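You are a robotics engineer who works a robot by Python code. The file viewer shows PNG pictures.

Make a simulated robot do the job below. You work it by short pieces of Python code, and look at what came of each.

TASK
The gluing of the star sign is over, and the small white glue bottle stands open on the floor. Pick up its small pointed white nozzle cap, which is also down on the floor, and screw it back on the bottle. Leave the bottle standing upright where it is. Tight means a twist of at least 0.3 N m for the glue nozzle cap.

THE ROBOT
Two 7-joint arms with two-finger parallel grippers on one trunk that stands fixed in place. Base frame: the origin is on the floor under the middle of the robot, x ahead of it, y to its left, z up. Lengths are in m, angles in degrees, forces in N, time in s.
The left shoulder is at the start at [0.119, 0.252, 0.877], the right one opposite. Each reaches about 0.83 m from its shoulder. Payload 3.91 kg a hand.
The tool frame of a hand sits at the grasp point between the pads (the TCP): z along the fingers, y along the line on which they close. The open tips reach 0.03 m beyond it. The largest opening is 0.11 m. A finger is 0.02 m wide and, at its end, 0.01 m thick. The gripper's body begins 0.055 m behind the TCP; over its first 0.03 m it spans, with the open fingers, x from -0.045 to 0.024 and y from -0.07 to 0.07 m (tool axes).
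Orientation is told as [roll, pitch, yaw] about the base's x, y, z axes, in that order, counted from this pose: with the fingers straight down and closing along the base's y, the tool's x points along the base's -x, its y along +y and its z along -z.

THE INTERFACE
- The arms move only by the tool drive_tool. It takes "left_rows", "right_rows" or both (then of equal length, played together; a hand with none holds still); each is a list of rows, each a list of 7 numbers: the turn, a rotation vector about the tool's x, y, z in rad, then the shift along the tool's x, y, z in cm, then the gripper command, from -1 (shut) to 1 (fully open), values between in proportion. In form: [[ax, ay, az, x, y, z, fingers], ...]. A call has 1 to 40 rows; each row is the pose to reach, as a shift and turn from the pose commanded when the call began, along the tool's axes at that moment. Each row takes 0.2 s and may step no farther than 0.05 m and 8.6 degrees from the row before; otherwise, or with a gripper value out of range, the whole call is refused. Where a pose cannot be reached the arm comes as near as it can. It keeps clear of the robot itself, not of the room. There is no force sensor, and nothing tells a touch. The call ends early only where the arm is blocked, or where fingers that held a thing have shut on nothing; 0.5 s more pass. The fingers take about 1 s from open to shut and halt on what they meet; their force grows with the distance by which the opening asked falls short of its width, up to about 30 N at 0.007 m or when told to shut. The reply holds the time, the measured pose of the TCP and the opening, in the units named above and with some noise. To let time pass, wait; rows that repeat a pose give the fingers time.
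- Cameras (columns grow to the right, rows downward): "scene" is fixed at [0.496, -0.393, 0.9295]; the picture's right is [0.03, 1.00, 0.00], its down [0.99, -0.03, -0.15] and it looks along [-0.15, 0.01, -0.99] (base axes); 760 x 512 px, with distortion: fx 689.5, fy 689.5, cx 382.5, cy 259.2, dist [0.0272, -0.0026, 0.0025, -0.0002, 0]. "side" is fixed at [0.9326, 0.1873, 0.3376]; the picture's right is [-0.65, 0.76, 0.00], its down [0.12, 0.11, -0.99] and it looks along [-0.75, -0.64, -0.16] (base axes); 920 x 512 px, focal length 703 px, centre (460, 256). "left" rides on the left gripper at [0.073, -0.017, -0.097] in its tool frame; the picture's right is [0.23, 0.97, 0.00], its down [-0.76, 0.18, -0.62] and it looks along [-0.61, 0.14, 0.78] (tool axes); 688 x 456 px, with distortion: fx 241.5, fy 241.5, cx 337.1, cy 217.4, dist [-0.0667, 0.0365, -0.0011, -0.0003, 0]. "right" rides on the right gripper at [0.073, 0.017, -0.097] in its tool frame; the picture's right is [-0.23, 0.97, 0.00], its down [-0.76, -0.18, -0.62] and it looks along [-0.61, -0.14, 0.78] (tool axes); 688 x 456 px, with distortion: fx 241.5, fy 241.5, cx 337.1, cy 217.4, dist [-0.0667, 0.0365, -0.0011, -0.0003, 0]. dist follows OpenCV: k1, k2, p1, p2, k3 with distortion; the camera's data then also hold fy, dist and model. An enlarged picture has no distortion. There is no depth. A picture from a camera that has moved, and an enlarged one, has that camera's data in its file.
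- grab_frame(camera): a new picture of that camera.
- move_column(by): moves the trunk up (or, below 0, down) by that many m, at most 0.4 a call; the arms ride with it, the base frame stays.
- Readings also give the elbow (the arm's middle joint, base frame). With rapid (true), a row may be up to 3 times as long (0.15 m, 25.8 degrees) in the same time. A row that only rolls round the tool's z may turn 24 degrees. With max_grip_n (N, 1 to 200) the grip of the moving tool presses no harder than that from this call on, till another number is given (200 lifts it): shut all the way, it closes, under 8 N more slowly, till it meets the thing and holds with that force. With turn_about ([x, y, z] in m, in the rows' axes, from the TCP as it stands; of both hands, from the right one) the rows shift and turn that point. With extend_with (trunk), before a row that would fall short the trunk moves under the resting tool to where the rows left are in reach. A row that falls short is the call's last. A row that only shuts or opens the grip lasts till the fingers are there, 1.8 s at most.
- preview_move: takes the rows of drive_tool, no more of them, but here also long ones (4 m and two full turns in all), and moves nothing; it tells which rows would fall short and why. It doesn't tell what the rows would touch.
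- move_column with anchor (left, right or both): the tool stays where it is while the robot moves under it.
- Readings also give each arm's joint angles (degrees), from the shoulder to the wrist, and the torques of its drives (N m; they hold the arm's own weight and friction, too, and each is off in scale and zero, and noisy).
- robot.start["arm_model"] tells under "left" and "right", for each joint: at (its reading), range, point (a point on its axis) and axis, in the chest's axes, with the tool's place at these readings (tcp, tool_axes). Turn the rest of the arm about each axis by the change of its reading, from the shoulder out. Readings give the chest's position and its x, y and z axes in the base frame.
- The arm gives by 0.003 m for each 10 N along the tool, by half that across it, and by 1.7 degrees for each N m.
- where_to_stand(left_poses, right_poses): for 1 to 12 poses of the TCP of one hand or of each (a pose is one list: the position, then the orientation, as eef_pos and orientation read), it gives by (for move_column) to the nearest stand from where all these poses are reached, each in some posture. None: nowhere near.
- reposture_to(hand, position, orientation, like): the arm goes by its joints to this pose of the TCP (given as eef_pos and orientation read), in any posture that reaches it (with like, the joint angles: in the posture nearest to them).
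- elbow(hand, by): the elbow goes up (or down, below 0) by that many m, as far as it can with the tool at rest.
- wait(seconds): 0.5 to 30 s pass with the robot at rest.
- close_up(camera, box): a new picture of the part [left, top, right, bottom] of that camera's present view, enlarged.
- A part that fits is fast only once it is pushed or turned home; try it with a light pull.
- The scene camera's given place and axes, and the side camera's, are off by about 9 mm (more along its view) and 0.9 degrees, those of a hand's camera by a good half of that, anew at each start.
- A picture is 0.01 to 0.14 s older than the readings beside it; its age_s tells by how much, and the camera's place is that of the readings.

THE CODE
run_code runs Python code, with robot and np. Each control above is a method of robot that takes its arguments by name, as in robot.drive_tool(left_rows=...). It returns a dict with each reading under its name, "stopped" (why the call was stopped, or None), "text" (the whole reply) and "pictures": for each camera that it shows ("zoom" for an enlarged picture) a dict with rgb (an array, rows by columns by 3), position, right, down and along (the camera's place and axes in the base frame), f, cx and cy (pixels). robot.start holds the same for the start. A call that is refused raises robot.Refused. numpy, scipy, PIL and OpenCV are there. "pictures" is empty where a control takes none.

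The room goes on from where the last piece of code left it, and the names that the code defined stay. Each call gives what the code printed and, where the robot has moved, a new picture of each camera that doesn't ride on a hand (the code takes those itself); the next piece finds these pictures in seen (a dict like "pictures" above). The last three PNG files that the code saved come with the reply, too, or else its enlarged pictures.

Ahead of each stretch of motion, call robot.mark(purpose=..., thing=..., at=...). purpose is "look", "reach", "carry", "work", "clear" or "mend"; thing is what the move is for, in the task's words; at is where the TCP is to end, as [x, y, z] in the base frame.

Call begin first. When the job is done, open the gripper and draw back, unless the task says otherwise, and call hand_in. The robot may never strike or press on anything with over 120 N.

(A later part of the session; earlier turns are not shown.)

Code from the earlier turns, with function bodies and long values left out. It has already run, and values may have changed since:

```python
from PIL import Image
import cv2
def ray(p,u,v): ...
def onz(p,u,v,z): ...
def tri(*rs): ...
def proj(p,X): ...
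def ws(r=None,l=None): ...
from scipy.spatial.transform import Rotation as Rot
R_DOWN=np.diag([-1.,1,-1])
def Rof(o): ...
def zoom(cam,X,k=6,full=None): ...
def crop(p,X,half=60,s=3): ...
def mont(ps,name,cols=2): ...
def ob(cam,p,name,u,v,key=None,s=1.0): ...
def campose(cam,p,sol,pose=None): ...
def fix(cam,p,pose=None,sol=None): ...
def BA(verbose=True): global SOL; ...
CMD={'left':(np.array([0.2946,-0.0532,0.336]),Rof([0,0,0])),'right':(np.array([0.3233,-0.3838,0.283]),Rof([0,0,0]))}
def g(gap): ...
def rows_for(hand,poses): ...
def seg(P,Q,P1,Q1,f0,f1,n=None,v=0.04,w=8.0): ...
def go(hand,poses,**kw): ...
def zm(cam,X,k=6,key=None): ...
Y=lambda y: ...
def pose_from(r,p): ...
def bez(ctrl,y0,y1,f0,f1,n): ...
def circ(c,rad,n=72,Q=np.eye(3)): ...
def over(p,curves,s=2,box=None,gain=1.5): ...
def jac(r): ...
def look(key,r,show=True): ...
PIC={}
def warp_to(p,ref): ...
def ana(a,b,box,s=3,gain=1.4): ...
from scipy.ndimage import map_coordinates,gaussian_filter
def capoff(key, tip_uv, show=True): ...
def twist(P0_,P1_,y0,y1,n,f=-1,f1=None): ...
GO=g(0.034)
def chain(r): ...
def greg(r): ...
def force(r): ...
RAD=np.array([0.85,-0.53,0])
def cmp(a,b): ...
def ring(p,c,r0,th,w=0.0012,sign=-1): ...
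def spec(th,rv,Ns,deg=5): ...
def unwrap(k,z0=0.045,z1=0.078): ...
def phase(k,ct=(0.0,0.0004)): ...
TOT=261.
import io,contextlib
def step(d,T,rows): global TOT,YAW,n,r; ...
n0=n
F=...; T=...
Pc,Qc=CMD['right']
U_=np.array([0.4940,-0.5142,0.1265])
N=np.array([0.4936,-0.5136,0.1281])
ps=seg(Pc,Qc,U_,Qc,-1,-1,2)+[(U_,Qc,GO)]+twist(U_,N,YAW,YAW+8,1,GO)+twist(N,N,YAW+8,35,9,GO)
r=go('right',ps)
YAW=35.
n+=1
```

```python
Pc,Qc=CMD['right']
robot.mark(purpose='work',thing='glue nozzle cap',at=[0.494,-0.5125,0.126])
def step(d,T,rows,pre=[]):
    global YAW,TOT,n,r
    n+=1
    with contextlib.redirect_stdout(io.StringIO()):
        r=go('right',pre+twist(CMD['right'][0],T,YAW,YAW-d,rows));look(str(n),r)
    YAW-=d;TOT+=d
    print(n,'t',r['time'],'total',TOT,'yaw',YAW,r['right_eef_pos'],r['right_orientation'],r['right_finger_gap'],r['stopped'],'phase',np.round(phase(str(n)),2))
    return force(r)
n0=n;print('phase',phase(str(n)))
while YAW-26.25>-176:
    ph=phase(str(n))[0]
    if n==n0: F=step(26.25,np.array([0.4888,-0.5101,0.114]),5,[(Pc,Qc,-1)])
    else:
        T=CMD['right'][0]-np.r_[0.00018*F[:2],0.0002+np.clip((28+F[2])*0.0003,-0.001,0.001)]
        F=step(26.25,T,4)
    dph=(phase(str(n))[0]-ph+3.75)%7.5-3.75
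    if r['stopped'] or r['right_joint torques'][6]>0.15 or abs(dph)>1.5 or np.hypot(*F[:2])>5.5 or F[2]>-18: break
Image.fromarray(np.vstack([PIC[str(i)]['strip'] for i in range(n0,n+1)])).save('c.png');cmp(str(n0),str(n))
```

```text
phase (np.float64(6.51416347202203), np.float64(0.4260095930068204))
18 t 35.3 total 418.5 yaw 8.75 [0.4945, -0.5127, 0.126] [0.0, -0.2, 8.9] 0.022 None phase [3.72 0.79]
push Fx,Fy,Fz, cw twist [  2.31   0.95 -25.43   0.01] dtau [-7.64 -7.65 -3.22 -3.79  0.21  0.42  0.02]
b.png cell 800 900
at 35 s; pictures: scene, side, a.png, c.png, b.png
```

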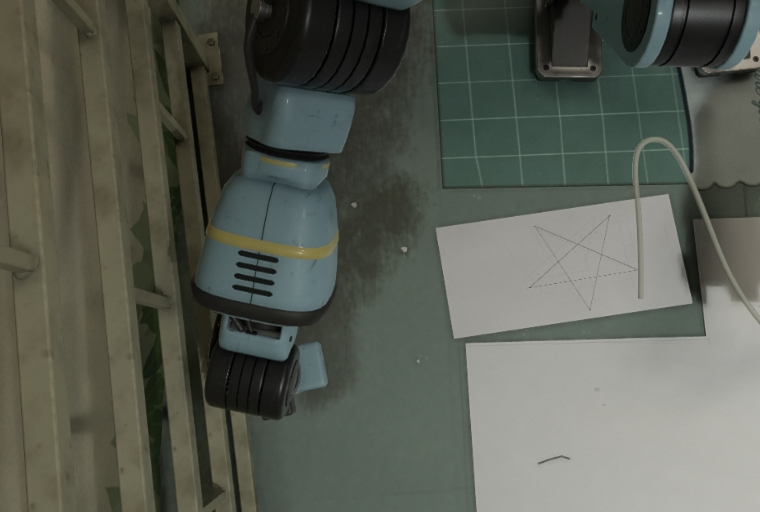

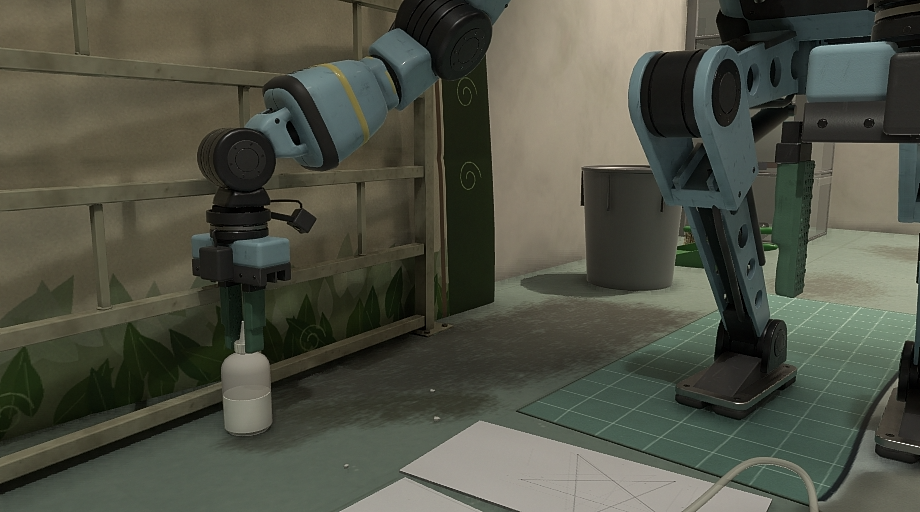

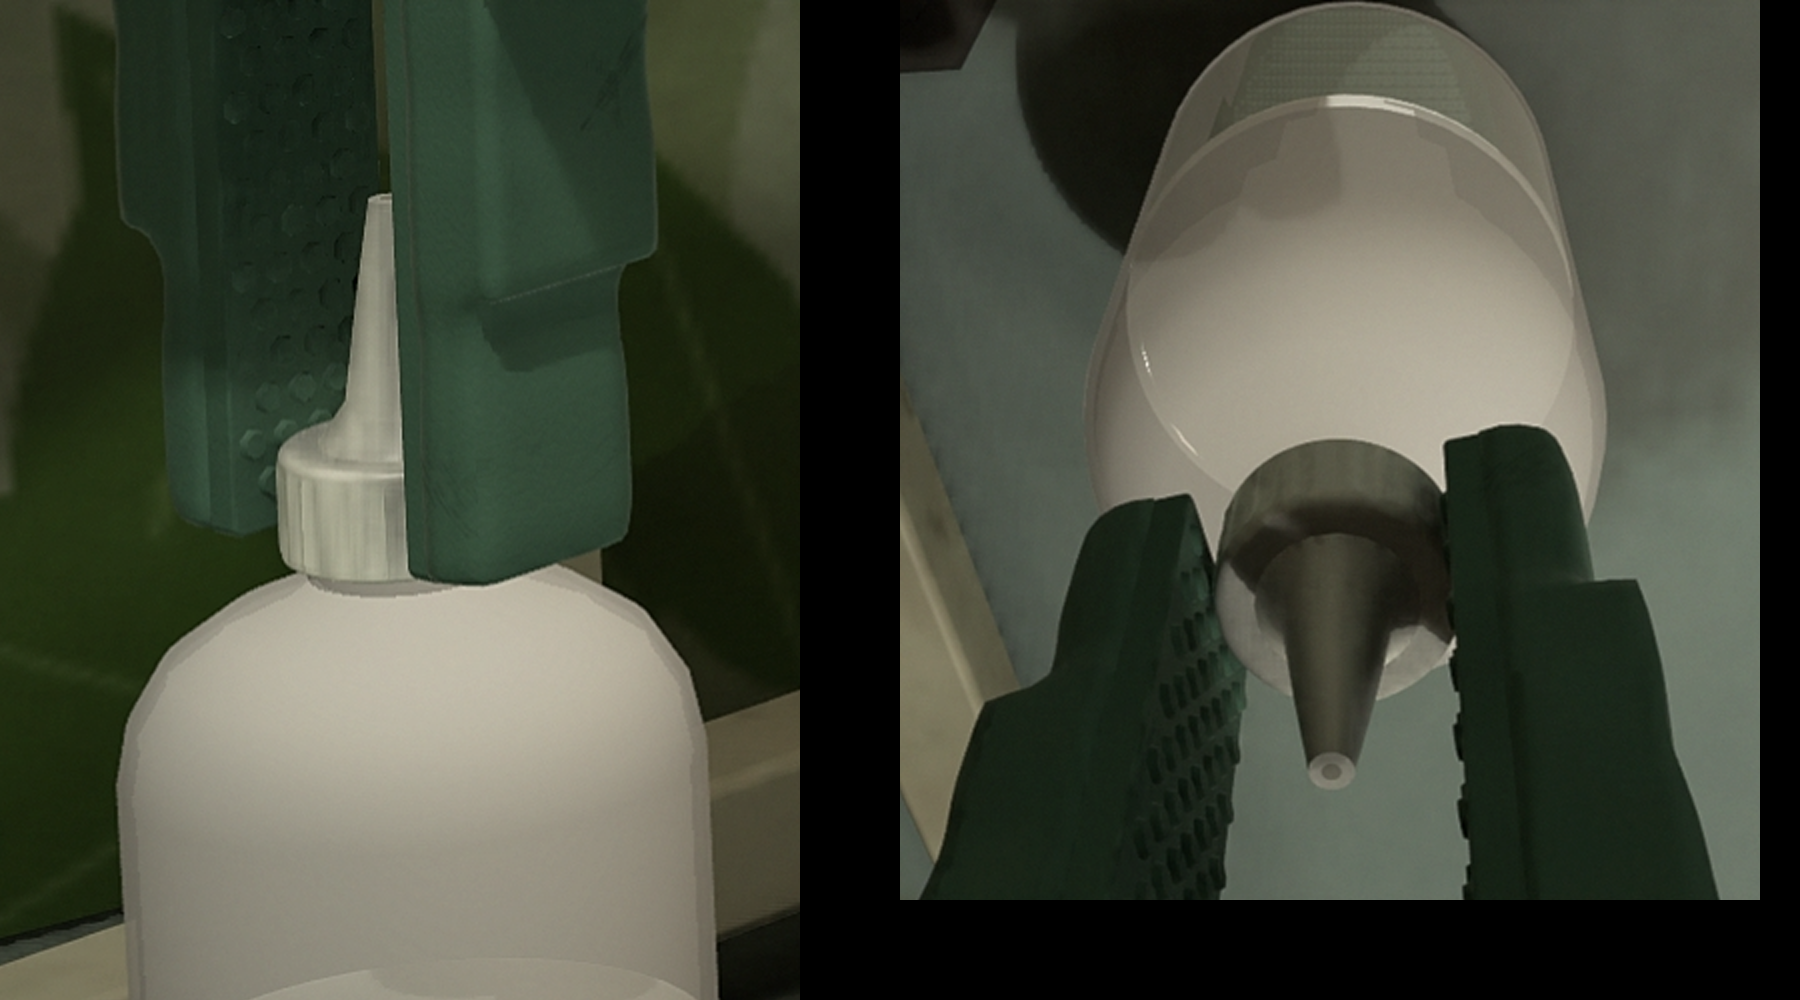

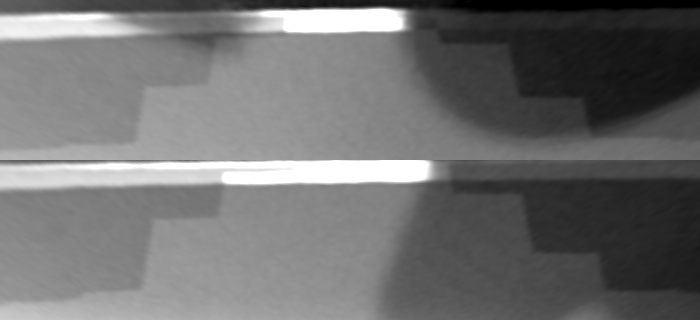

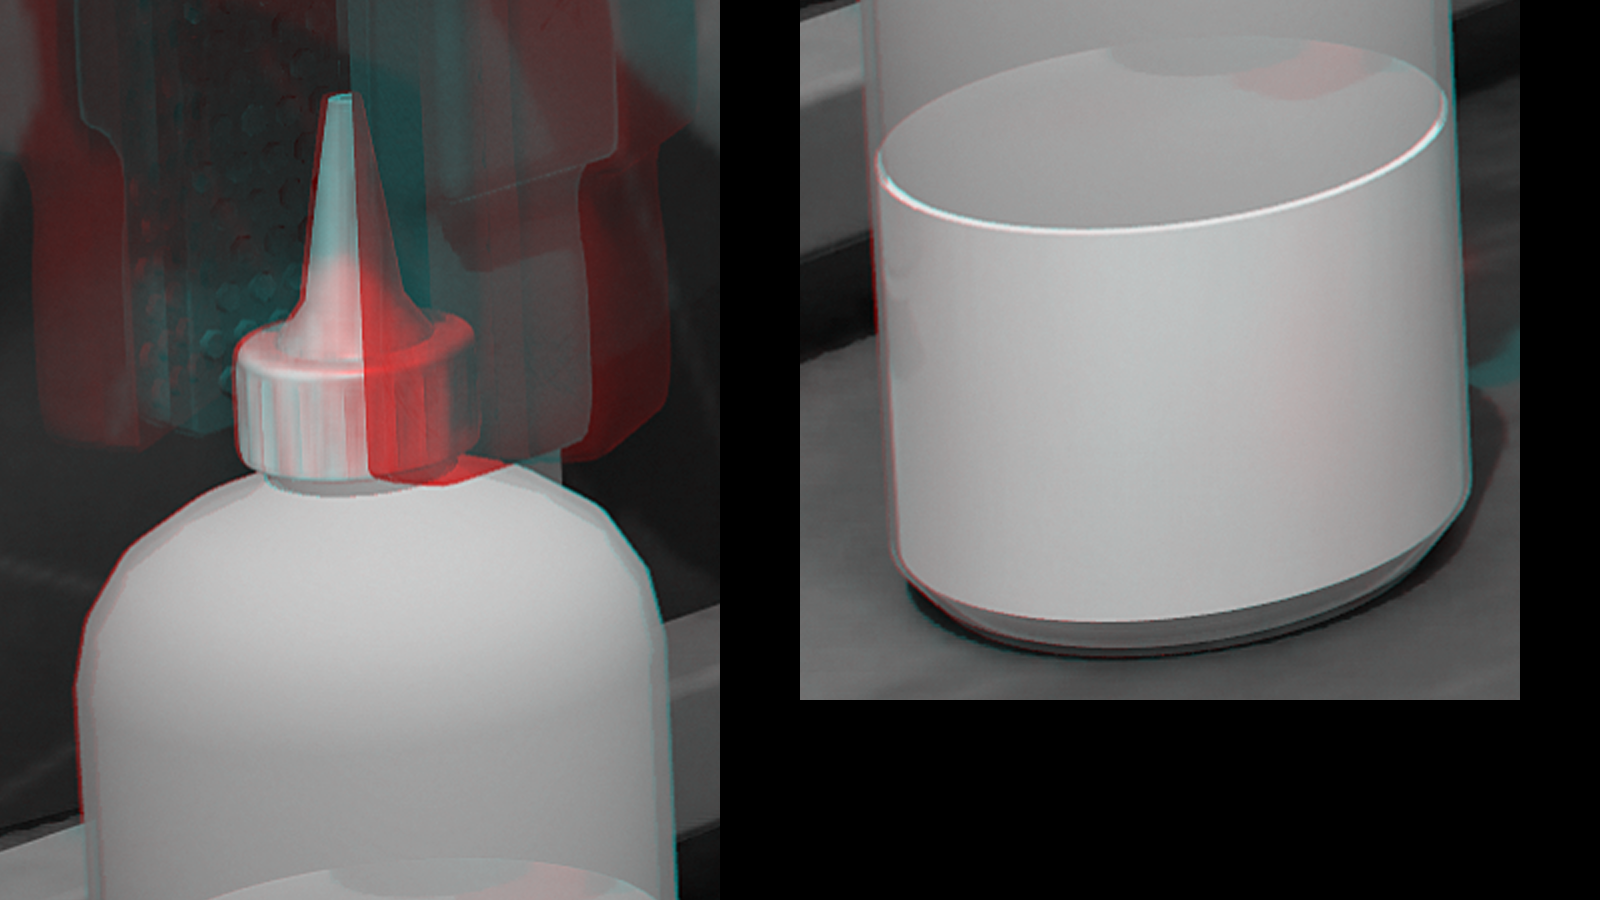

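```python
robot.mark(purpose='work',thing='glue nozzle cap',at=[0.494,-0.5125,0.126])
n0=n
while YAW-26.25>-176:
    ph=phase(str(n))[0]
    T=CMD['right'][0]-np.r_[0.00018*F[:2],0.0002+np.clip((28+F[2])*0.0003,-0.001,0.001)]
    F=step(26.25,T,4)
    dph=(phase(str(n))[0]-ph+3.75)%7.5-3.75
    if r['stopped'] or r['right_joint torques'][6]>0.15 or abs(dph)>1.5 or np.hypot(*F[:2])>5.5 or F[2]>-18: break
Image.fromarray(np.vstack([PIC[str(i)]['strip'] for i in range(n0,n+1)])).save('c.png');cmp('17',str(n))
```

```text
19 t 36.4 total 444.75 yaw -17.5 [0.4944, -0.5128, 0.1258] [-0.1, -0.4, -17.3] 0.022 None phase [4.  0.9]
push Fx,Fy,Fz, cw twist [  0.61  -0.34 -26.75   0.06] dtau [-8.84 -7.28 -3.17 -5.4  -0.11  0.09  0.08]
20 t 37.5 total 471.0 yaw -43.75 [0.4946, -0.5129, 0.1256] [0.0, -0.3, -43.6] 0.022 None phase [4.4  0.88]
push Fx,Fy,Fz, cw twist [  2.15  -0.38 -29.1    0.08] dtau [-8.62 -7.76 -2.63 -6.01  0.08  0.42  0.07]
21 t 38.7 total 497.25 yaw -70.0 [0.4938, -0.5124, 0.127] [0.4, -0.6, -69.9] 0.022 None phase [4.57 0.87]
push Fx,Fy,Fz, cw twist [ -1.36  -0.17 -24.85   0.06] dtau [-9.65 -6.69 -2.04 -6.49 -0.14 -0.31  0.05]
22 t 39.8 total 523.5 yaw -96.25 [0.4938, -0.5125, 0.1267] [0.6, -0.4, -96.1] 0.022 None phase [5.   0.89]
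push Fx,Fy,Fz, cw twist [  0.91  -1.53 -30.24   0.1 ] dtau [-10.78  -7.03  -1.88  -6.97  -0.15   0.27   0.1 ]
23 t 41.0 total 549.75 yaw -122.5 [0.4936, -0.5128, 0.1265] [0.8, -0.5, -122.1] 0.022 None phase [4.78 0.89]
push Fx,Fy,Fz, cw twist [  1.2    1.26 -27.31   0.27] dtau [-8.79 -7.85 -1.98 -6.94  0.45  0.04  0.28]
b.png cell 800 900
at 41 s; pictures: scene, side, a.png, c.png, b.png
```

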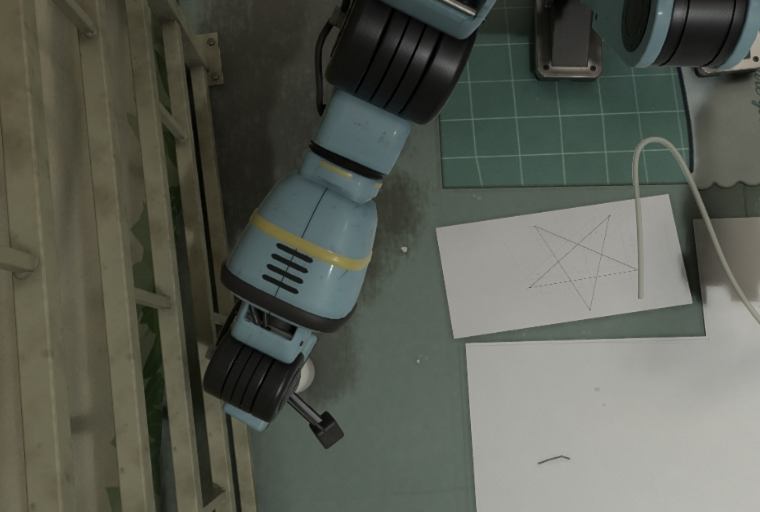

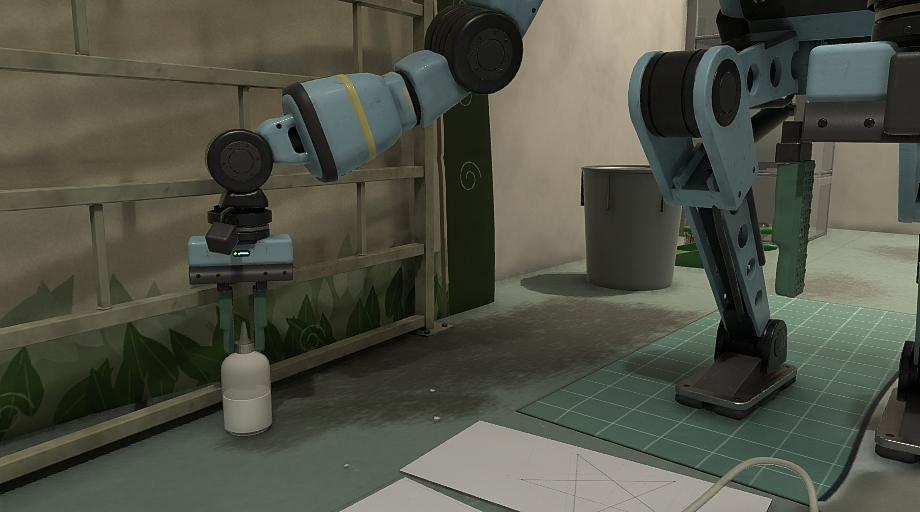

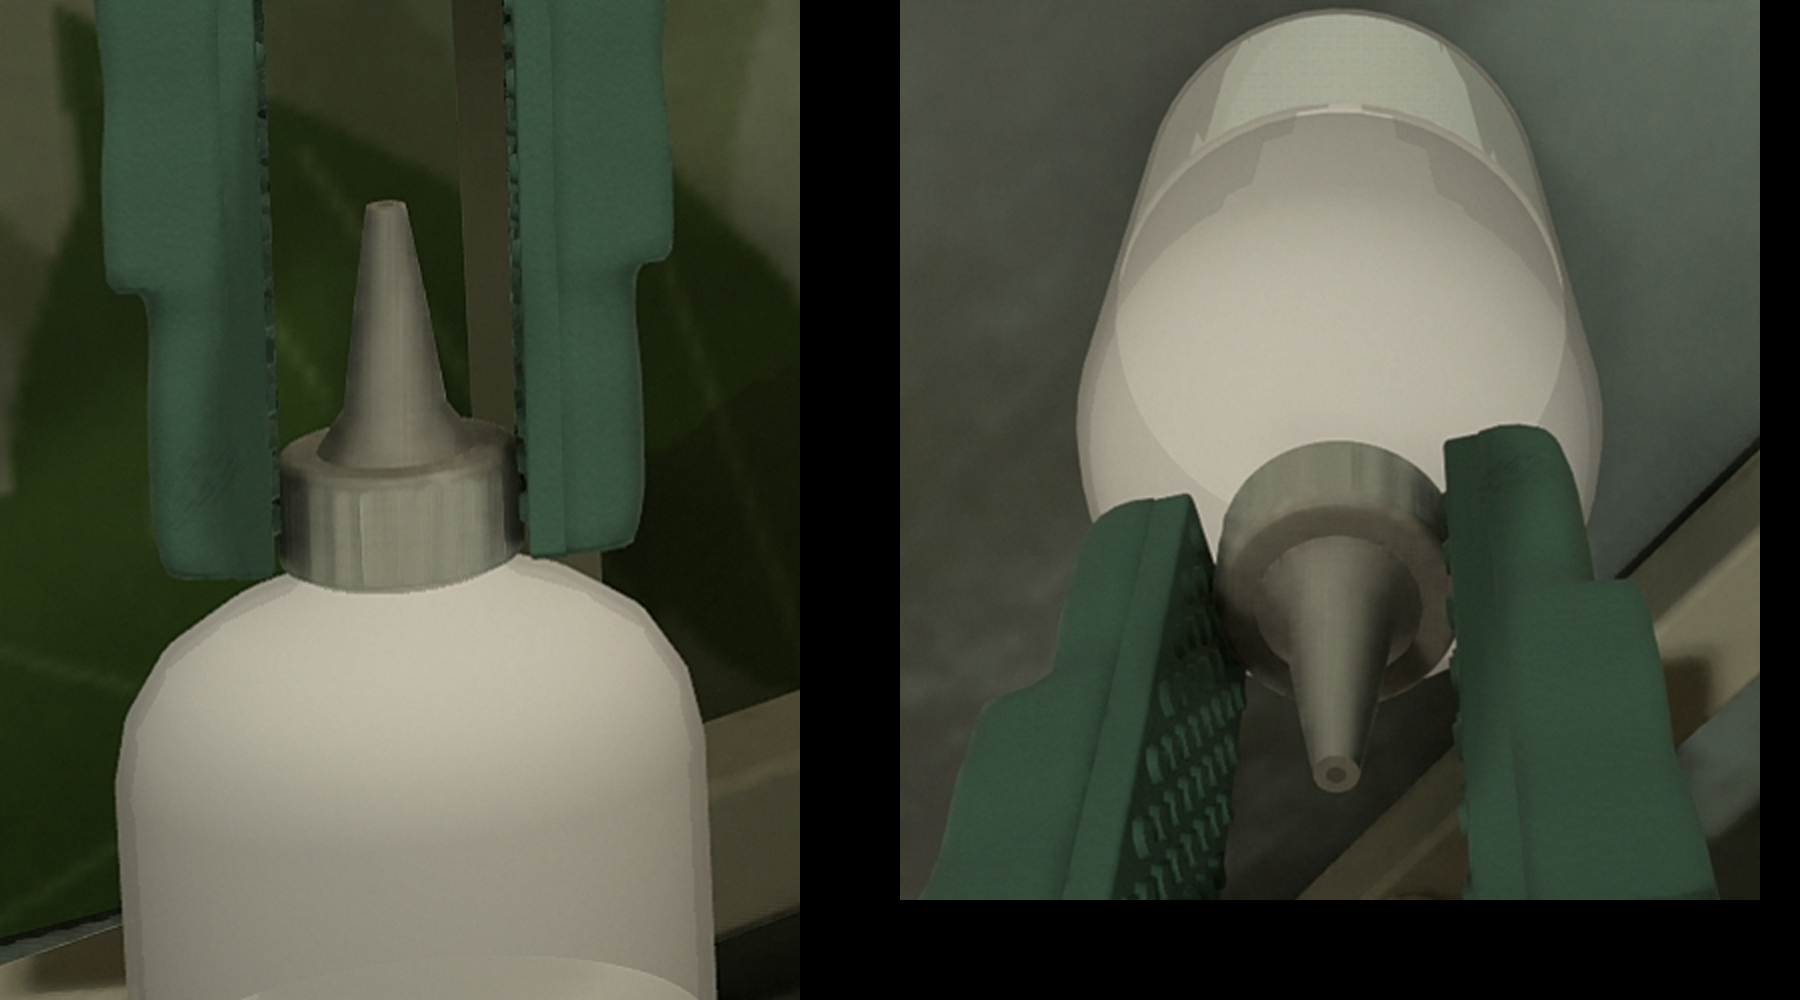

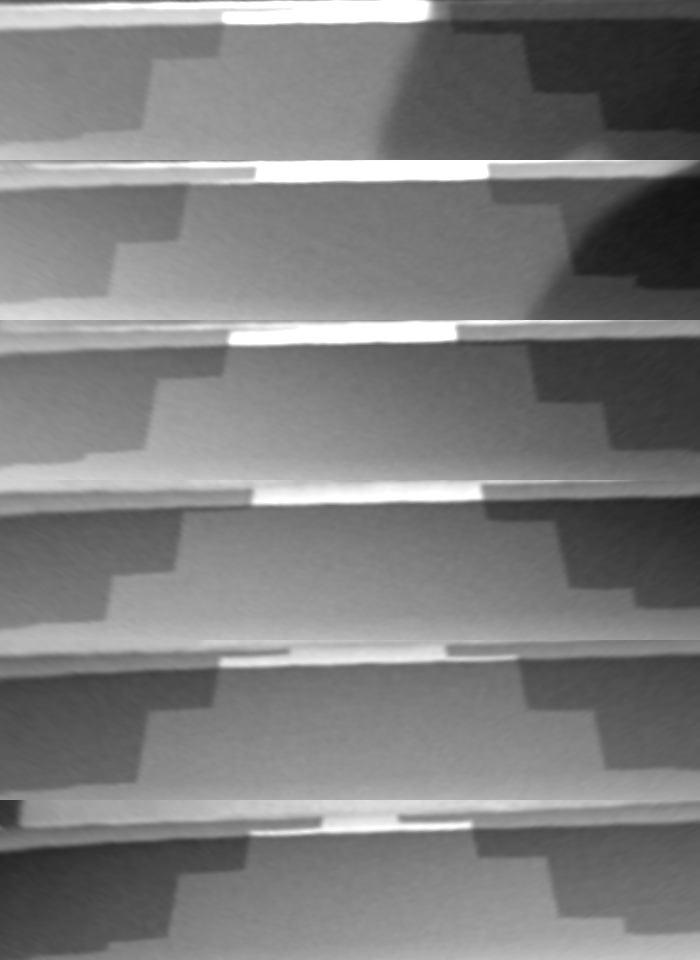

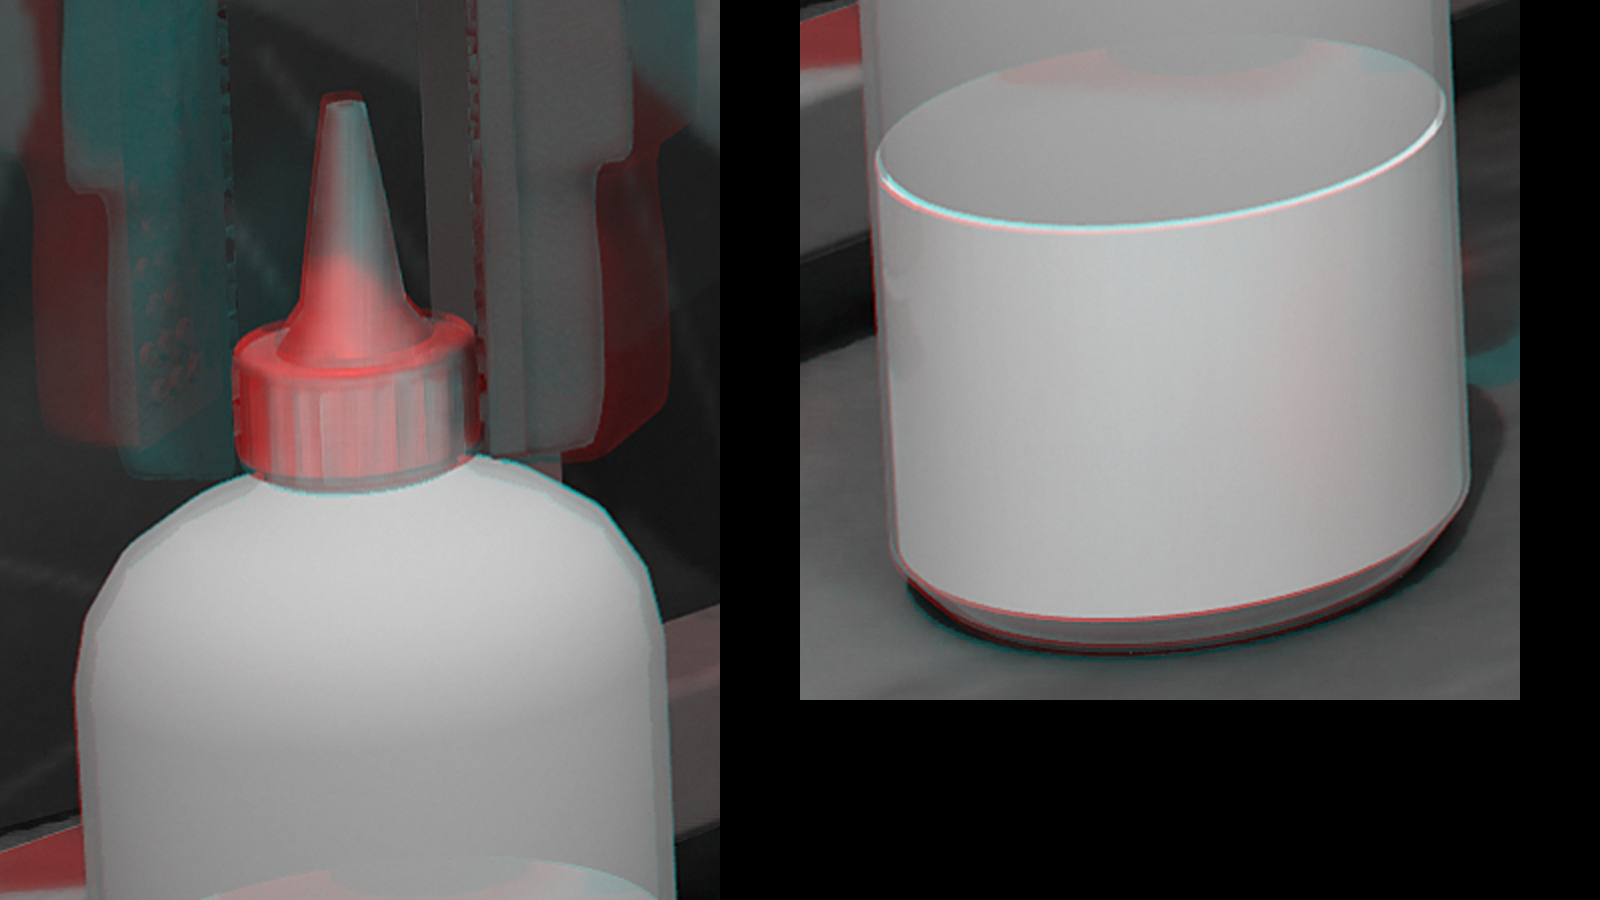

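```python
def captex(k):
    p=fix('right',PIC[k]['hand'],(np.zeros(3),np.eye(3)));gi=p['rgb'].astype(float).mean(2)
    th=np.radians(np.arange(-50,80,0.2));zz=np.linspace(0.0235,0.0305,40)
    X=np.stack([np.tile(0.0112*np.cos(th),(40,1)),np.tile(0.0112*np.sin(th),(40,1)),np.tile(zz[:,None],(1,len(th)))],2)
    uv=proj(p,X.reshape(-1,3));v=map_coordinates(gi,[uv[:,1]-.5,uv[:,0]-.5],order=3).reshape(40,-1)
    v=v/gaussian_filter(v,(3,40));return np.clip((v-1)*900+128,0,255).astype(np.uint8)
robot.mark(purpose='work',thing='glue nozzle cap',at=[0.494,-0.5125,0.126])
n0=n
T=CMD['right'][0]-np.r_[0.00018*F[:2],0.0055]-0.0023*np.array([0.8,-0.6,0])
Pc,Qc=CMD['right']
n+=1
r=go('right',seg(Pc,Qc,T,Qc,-1,-1,2)+twist(T,T,YAW,YAW-4,2));YAW-=4;TOT+=4
look(str(n),r);F=force(r);print('phase',phase(str(n)))
Image.fromarray(np.vstack([PIC[str(i)]['strip'][:,25:675] for i in range(n0,n+1)]+[captex(str(i)) for i in range(18,n+1)])).save('c.png');cmp(str(n0),str(n))
```

```text
time: 42.0
right_eef_pos: [0.4948, -0.5144, 0.1224]
right_orientation: [0.8, 0.0, -125.9]
right_finger_gap: 0.0221
right_joint angles: [60.6, 19.4, 19.2, 49.6, 14.3, -68.7, 97.1]
right_joint torques: [-1.5, -0.46, 0.0, -2.42, 0.09, -0.14, 0.22]
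right_elbow: [0.2512, -0.3722, 0.4471]
right joints allow a turn about the tool's z of: [100.0, -290.0]
trunk travel left (down, up): [0.0, 0.514]
chest position: [0.1396, 0.0005, 0.7574] 
stopped: None
from cam [ 0.4921 -0.514   0.1211] [   0.8202   -0.076  -125.9821] reading [ 0.4948 -0.5144  0.1224] [0.8, 0.0, -125.9]
a.png cell 900 1000
push Fx,Fy,Fz, cw twist [ -0.1    0.58 -31.44   0.21] dtau [-11.69  -9.03  -1.47  -8.01   0.14  -0.14   0.21]
phase (np.float64(3.386955377288753), np.float64(0.894946472918074))
b.png cell 800 900
at 42 s; pictures: scene, side, a.png, c.png, b.png
```

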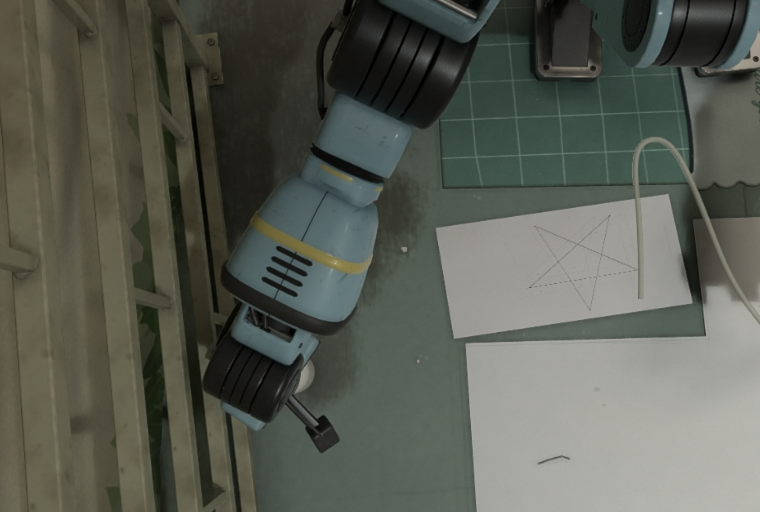

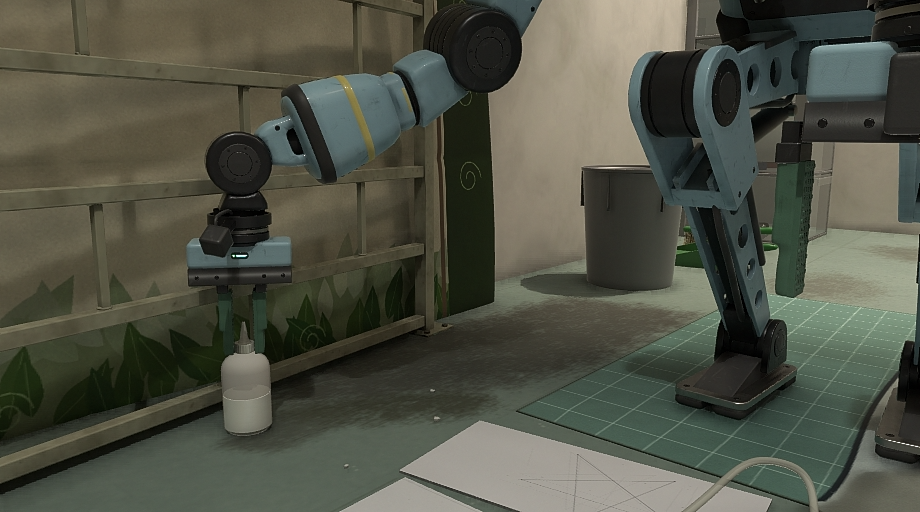

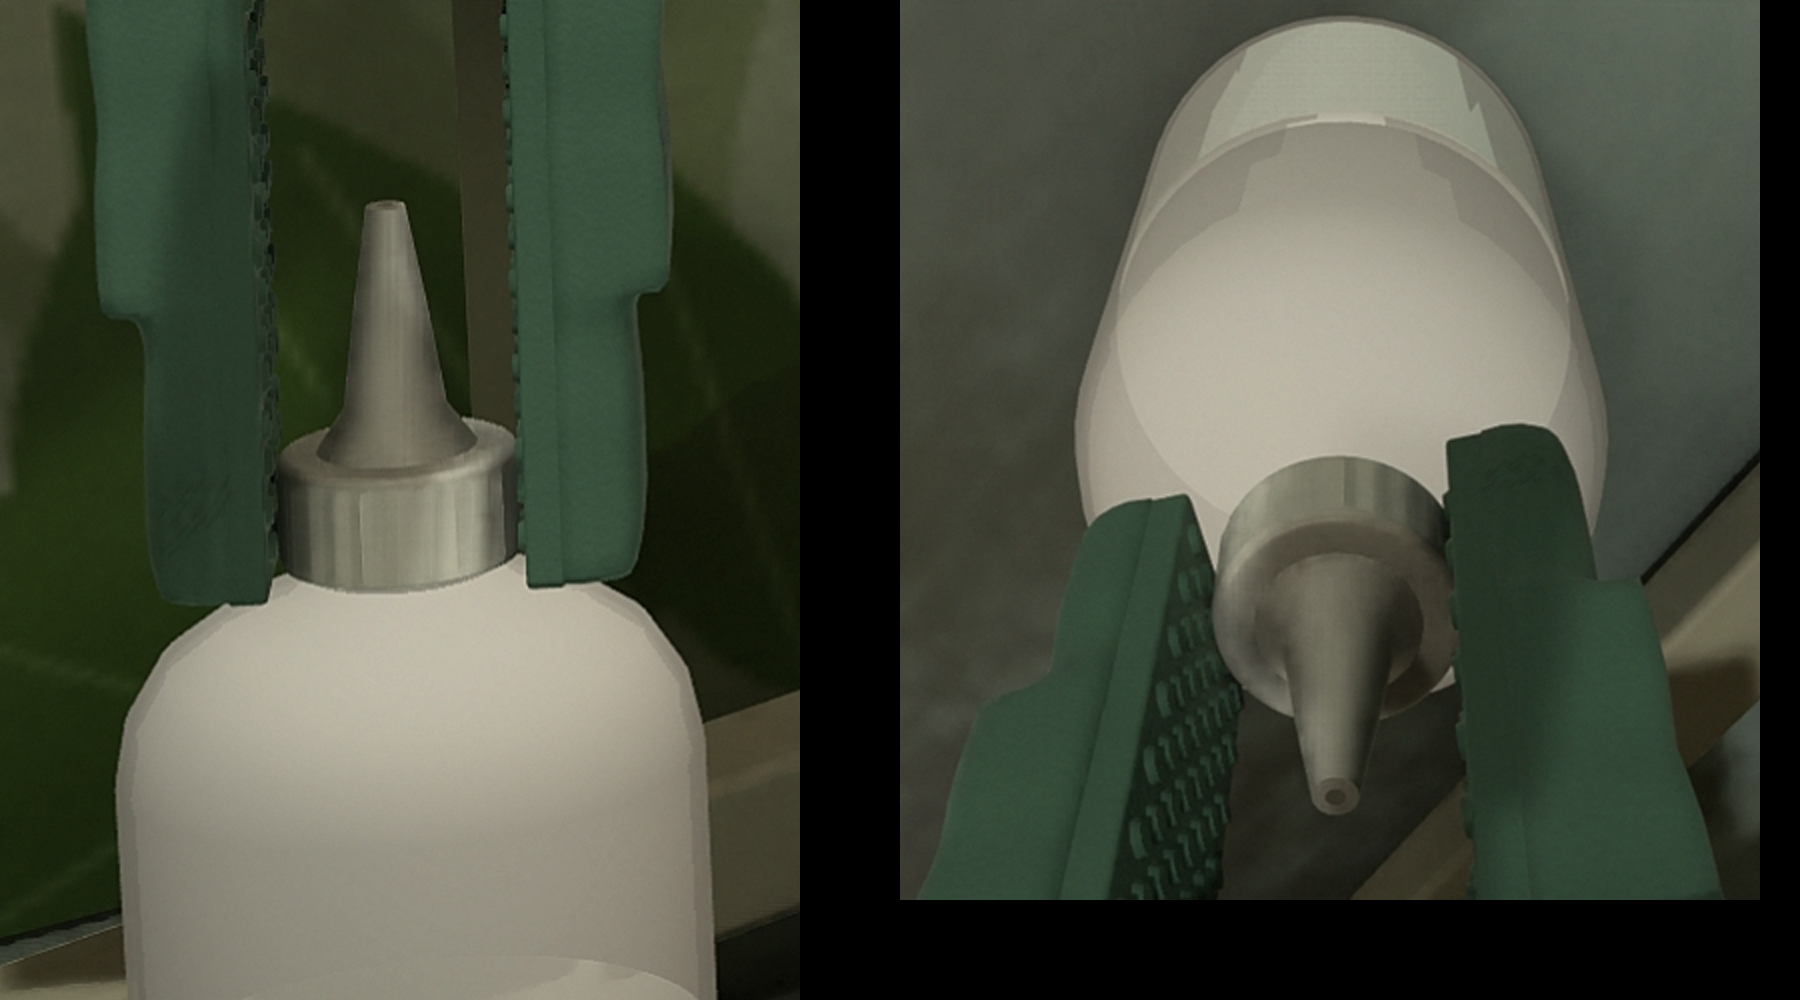

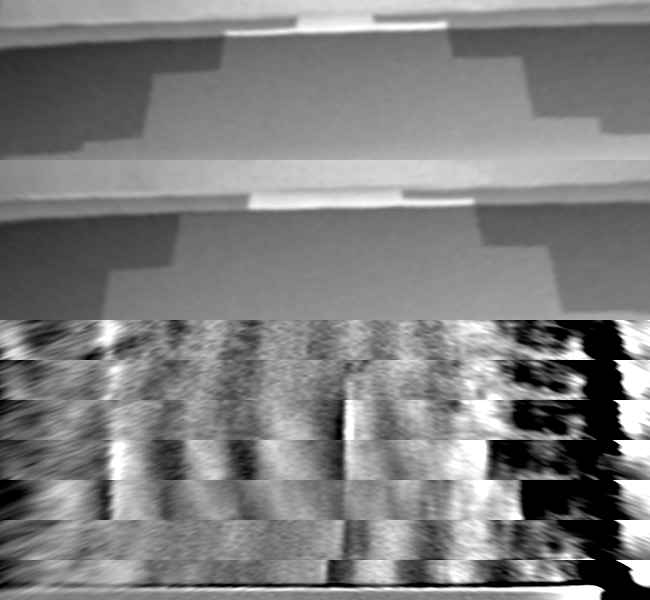

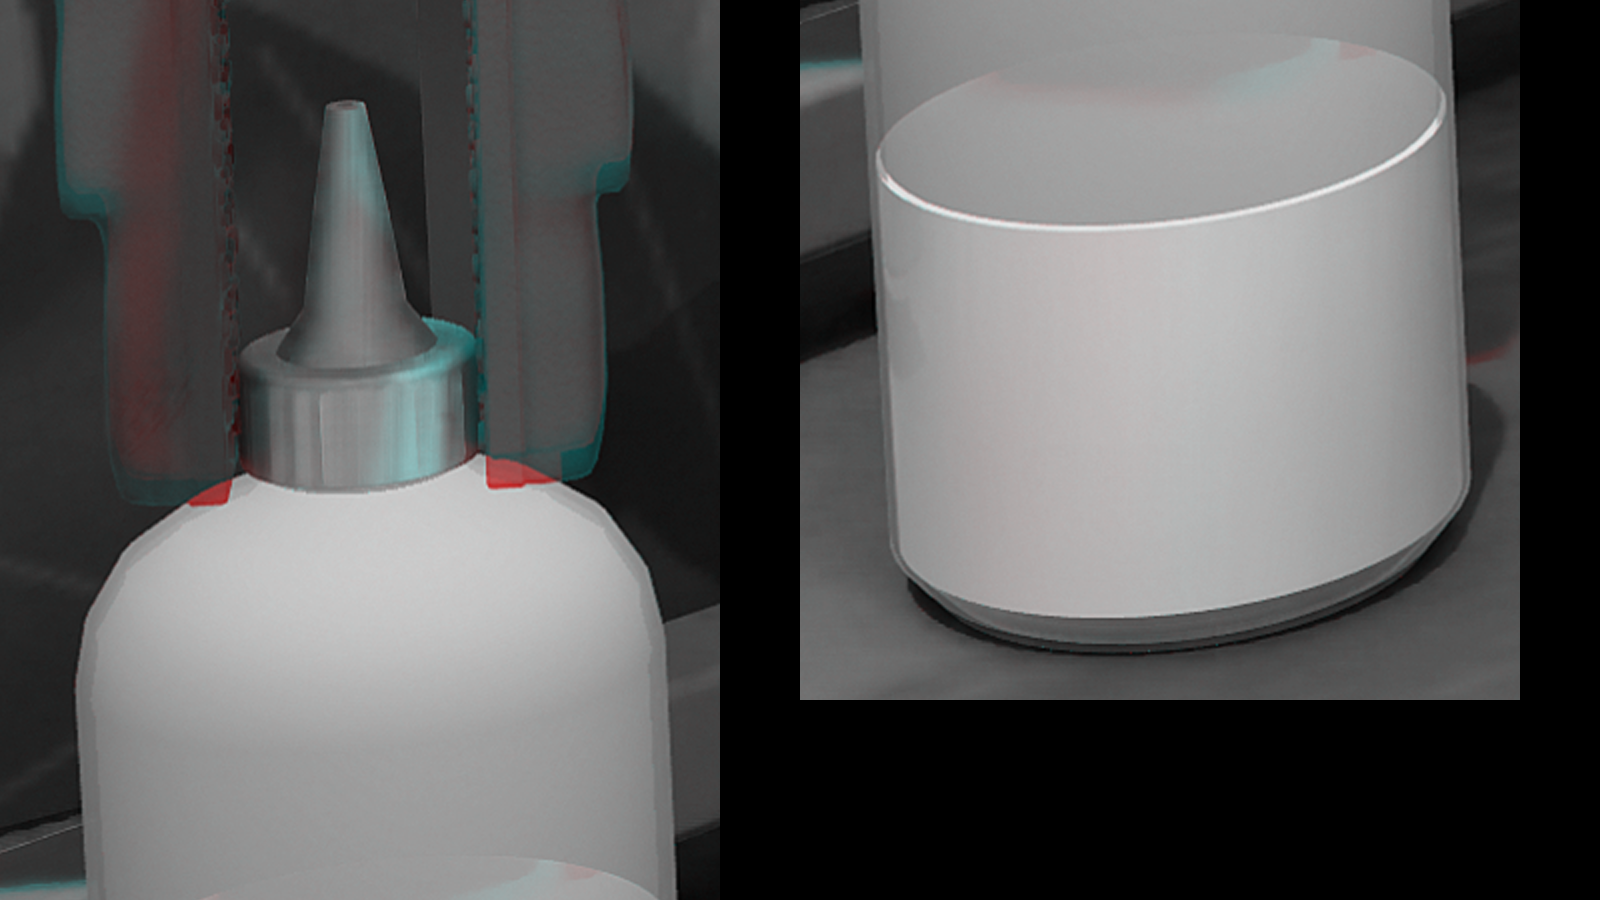

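```python
def shift(a,b,which='base',box=(300,330,640,450)):
    A1=cv2.cvtColor(PIC[a][which]['rgb'],cv2.COLOR_RGB2GRAY).astype(np.float32)[box[1]:box[3],box[0]:box[2]]
    B1=cv2.cvtColor(PIC[b][which]['rgb'],cv2.COLOR_RGB2GRAY).astype(np.float32)[box[1]:box[3],box[0]:box[2]]
    W=np.eye(2,3,dtype=np.float32);_,W=cv2.findTransformECC(A1,B1,W,cv2.MOTION_TRANSLATION);return W[:,2]
for i in range(11,n+1): print(i,shift(str(i-1),str(i)).round(2),PIC[str(i)]['r']['right_joint torques'][6],Rot.from_matrix(PIC[str(i)]['pose'][1]@R_DOWN.T).as_euler('xyz',degrees=True).round(2))
mont([ana(PIC['22']['base']['rgb'],PIC['23']['base']['rgb'],[300,330,640,450],4),over(PIC['24']['top'],[],4,[300,220,640,340],1.6)],'a.png',1)
mont([over(PIC[k]['body'],[],2,[200,30,520,280],1.6) for k in ('21','22','23','24')],'b.png',2)
```

```text
11 [-4.09  0.79] 0.04 [  0.16  -0.33 -21.  ]
12 [-1.12  0.98] 0.04 [ -0.07  -0.49 -47.17]
13 [ 0.33 -0.24] 0.07 [  0.33  -0.47 -73.4 ]
14 [0.05 0.09] 0.06 [  0.18  -0.38 -99.78]
15 [-0.09 -0.01] 0.05 [   0.48   -0.1  -126.01]
16 [ 0.19 -0.87] 0.05 [   0.52    0.39 -152.41]
17 [-0.52  0.28] 0.0 [ 0.05 -0.11 35.32]
18 [ 1.35 -0.29] 0.03 [-0.01 -0.21  8.92]
19 [-0.12 -0.  ] 0.09 [ -0.06  -0.56 -17.34]
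20 [-0.44  0.21] 0.08 [  0.03  -0.34 -43.61]
21 [ 0.31 -0.37] 0.06 [  0.48  -0.69 -69.83]
22 [-0.25  0.03] 0.11 [  0.73  -0.39 -96.09]
23 [-0.14 -1.69] 0.29 [   0.93   -0.36 -122.06]
24 [0.05 0.05] 0.22 [   0.82   -0.08 -125.98]
a.png cell 1400 500
b.png cell 700 500
at 42 s; pictures: a.png, b.png
```

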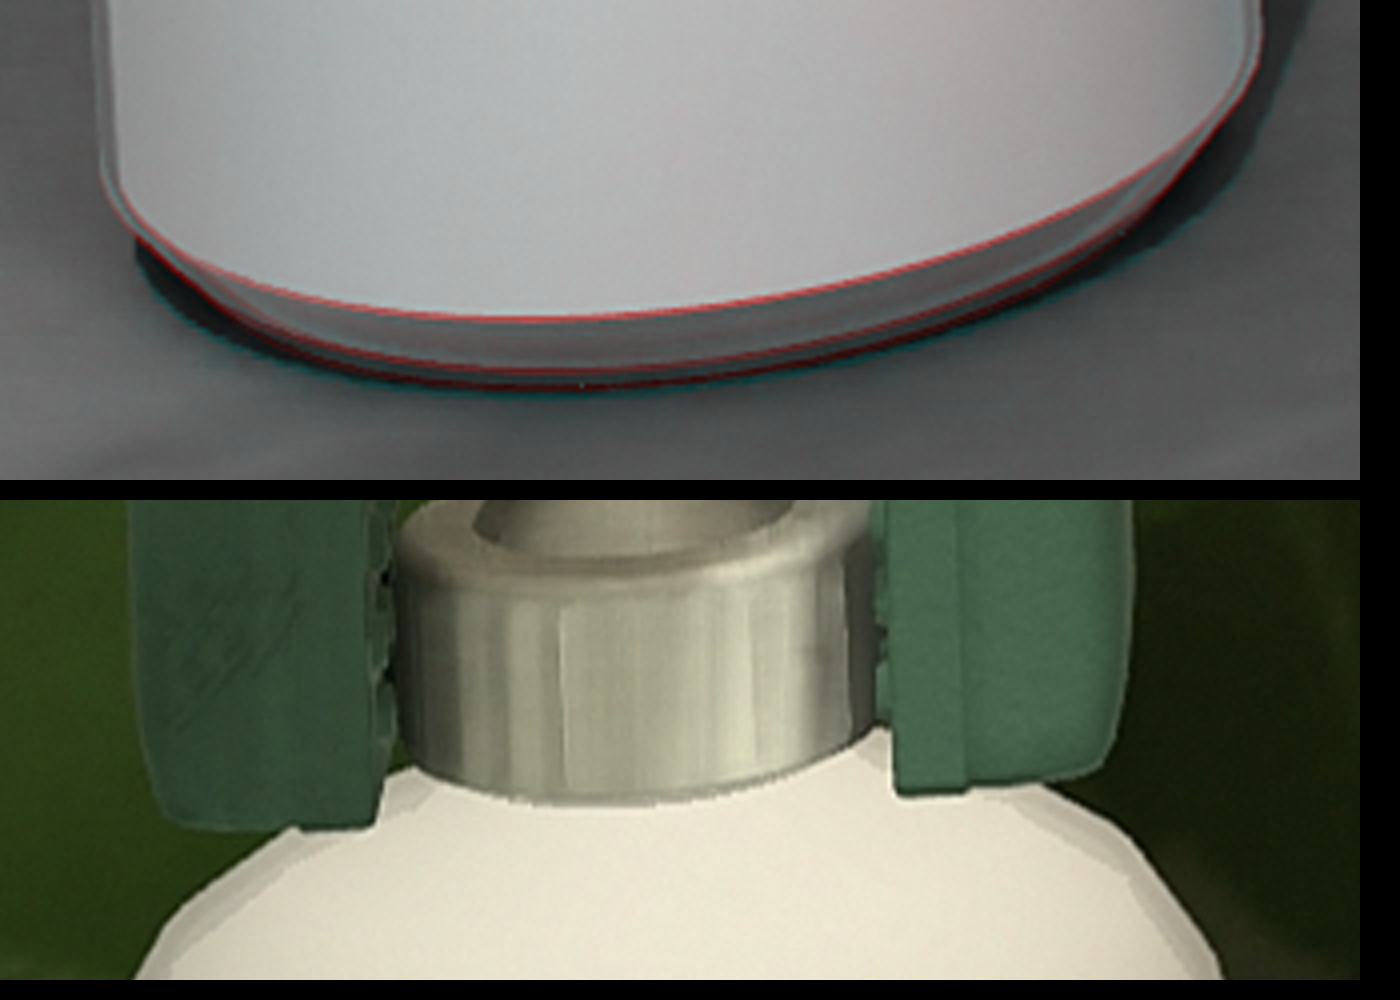

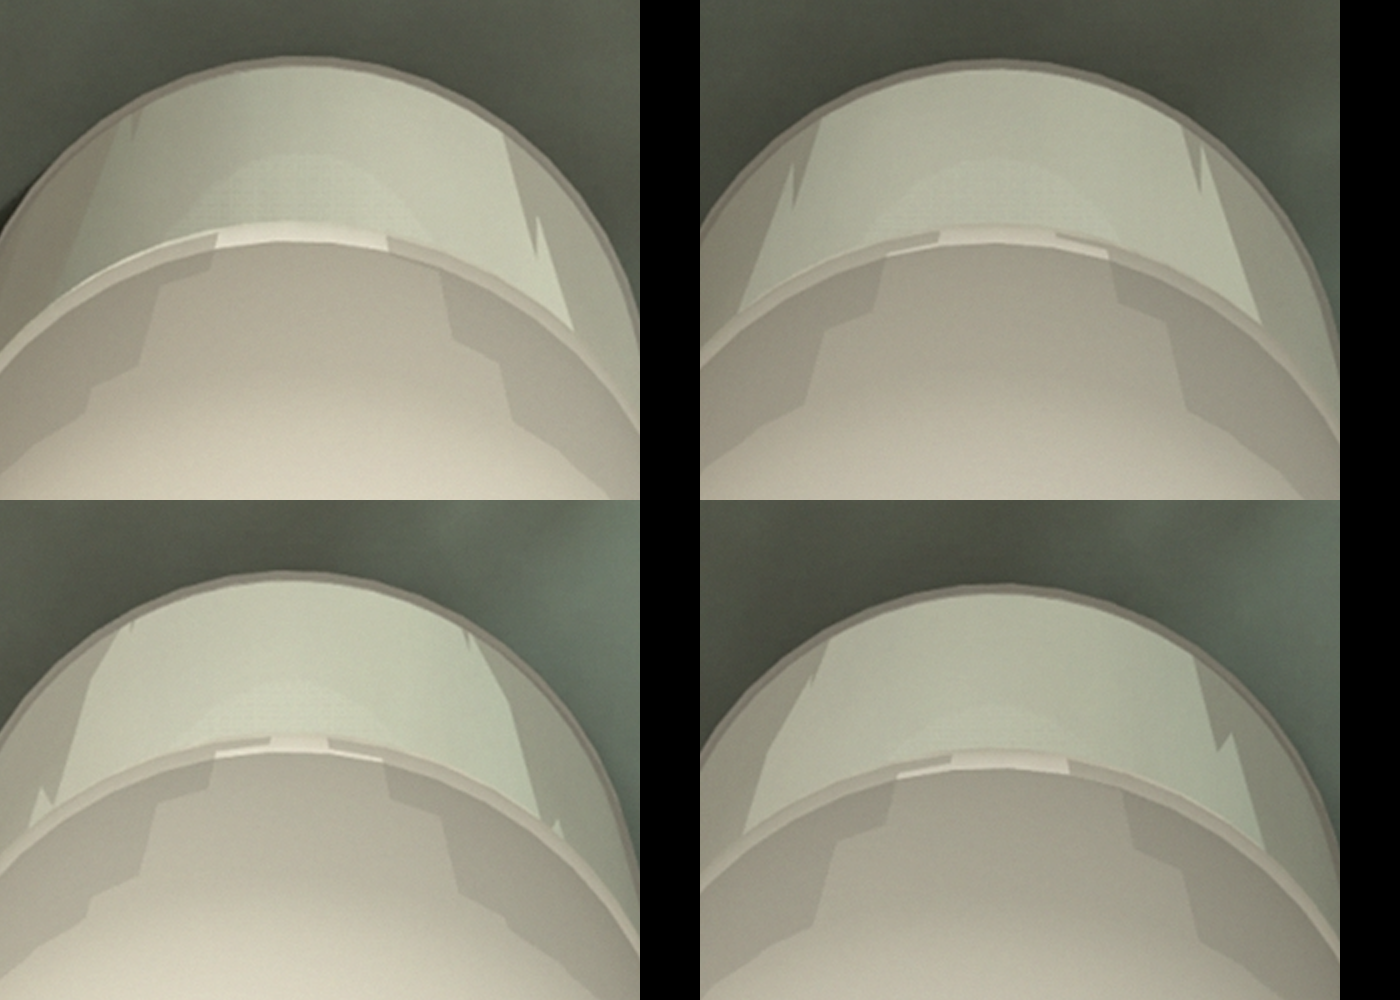

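```python
Pc,Qc=CMD['right'];print(Pc);LOADED=Pc.copy()
U_=np.array([0.4934,-0.5148,0.1233]);N=np.array([0.4932,-0.5146,0.1378])
G2=g(0.029)
ps=seg(Pc,Qc,U_,Qc,-1,-1,2)+[(U_,Qc,G2)]+twist(U_,N,YAW,-110,3,G2)
robot.mark(purpose='reach',thing='glue nozzle cap',at=N.tolist())
r=go('right',ps);force(r);YAW=-110.;n+=1
look(str(n),r);cmp(str(n-1),str(n));print(n)
```

```text
[ 0.4859 -0.5087  0.1064]
time: 43.8
right_eef_pos: [0.4939, -0.5141, 0.1387]
right_orientation: [-0.1, 0.1, -109.9]
right_finger_gap: 0.0289
right_joint angles: [58.3, 22.2, 14.4, 54.8, 19.3, -72.5, 84.6]
right_joint torques: [10.52, 9.22, 2.04, 5.43, 0.0, 0.12, 0.01]
right_elbow: [0.2405, -0.3847, 0.4507]
right joints allow a turn about the tool's z of: [130.0, -280.0]
trunk travel left (down, up): [0.0, 0.514]
chest position: [0.1422, -0.0005, 0.757] 
stopped: None
push Fx,Fy,Fz, cw twist [ 0.65 -0.17 -0.35  0.01] dtau [ 0.67  0.22 -0.04 -0.13  0.05  0.13  0.  ]
from cam [ 0.4915 -0.5134  0.1379] [   0.0085    0.1176 -109.9136] reading [ 0.4939 -0.5141  0.1387] [-0.1, 0.1, -109.9]
a.png cell 900 1000
b.png cell 800 900
25
at 44 s; pictures: scene, side, a.png, b.png
```

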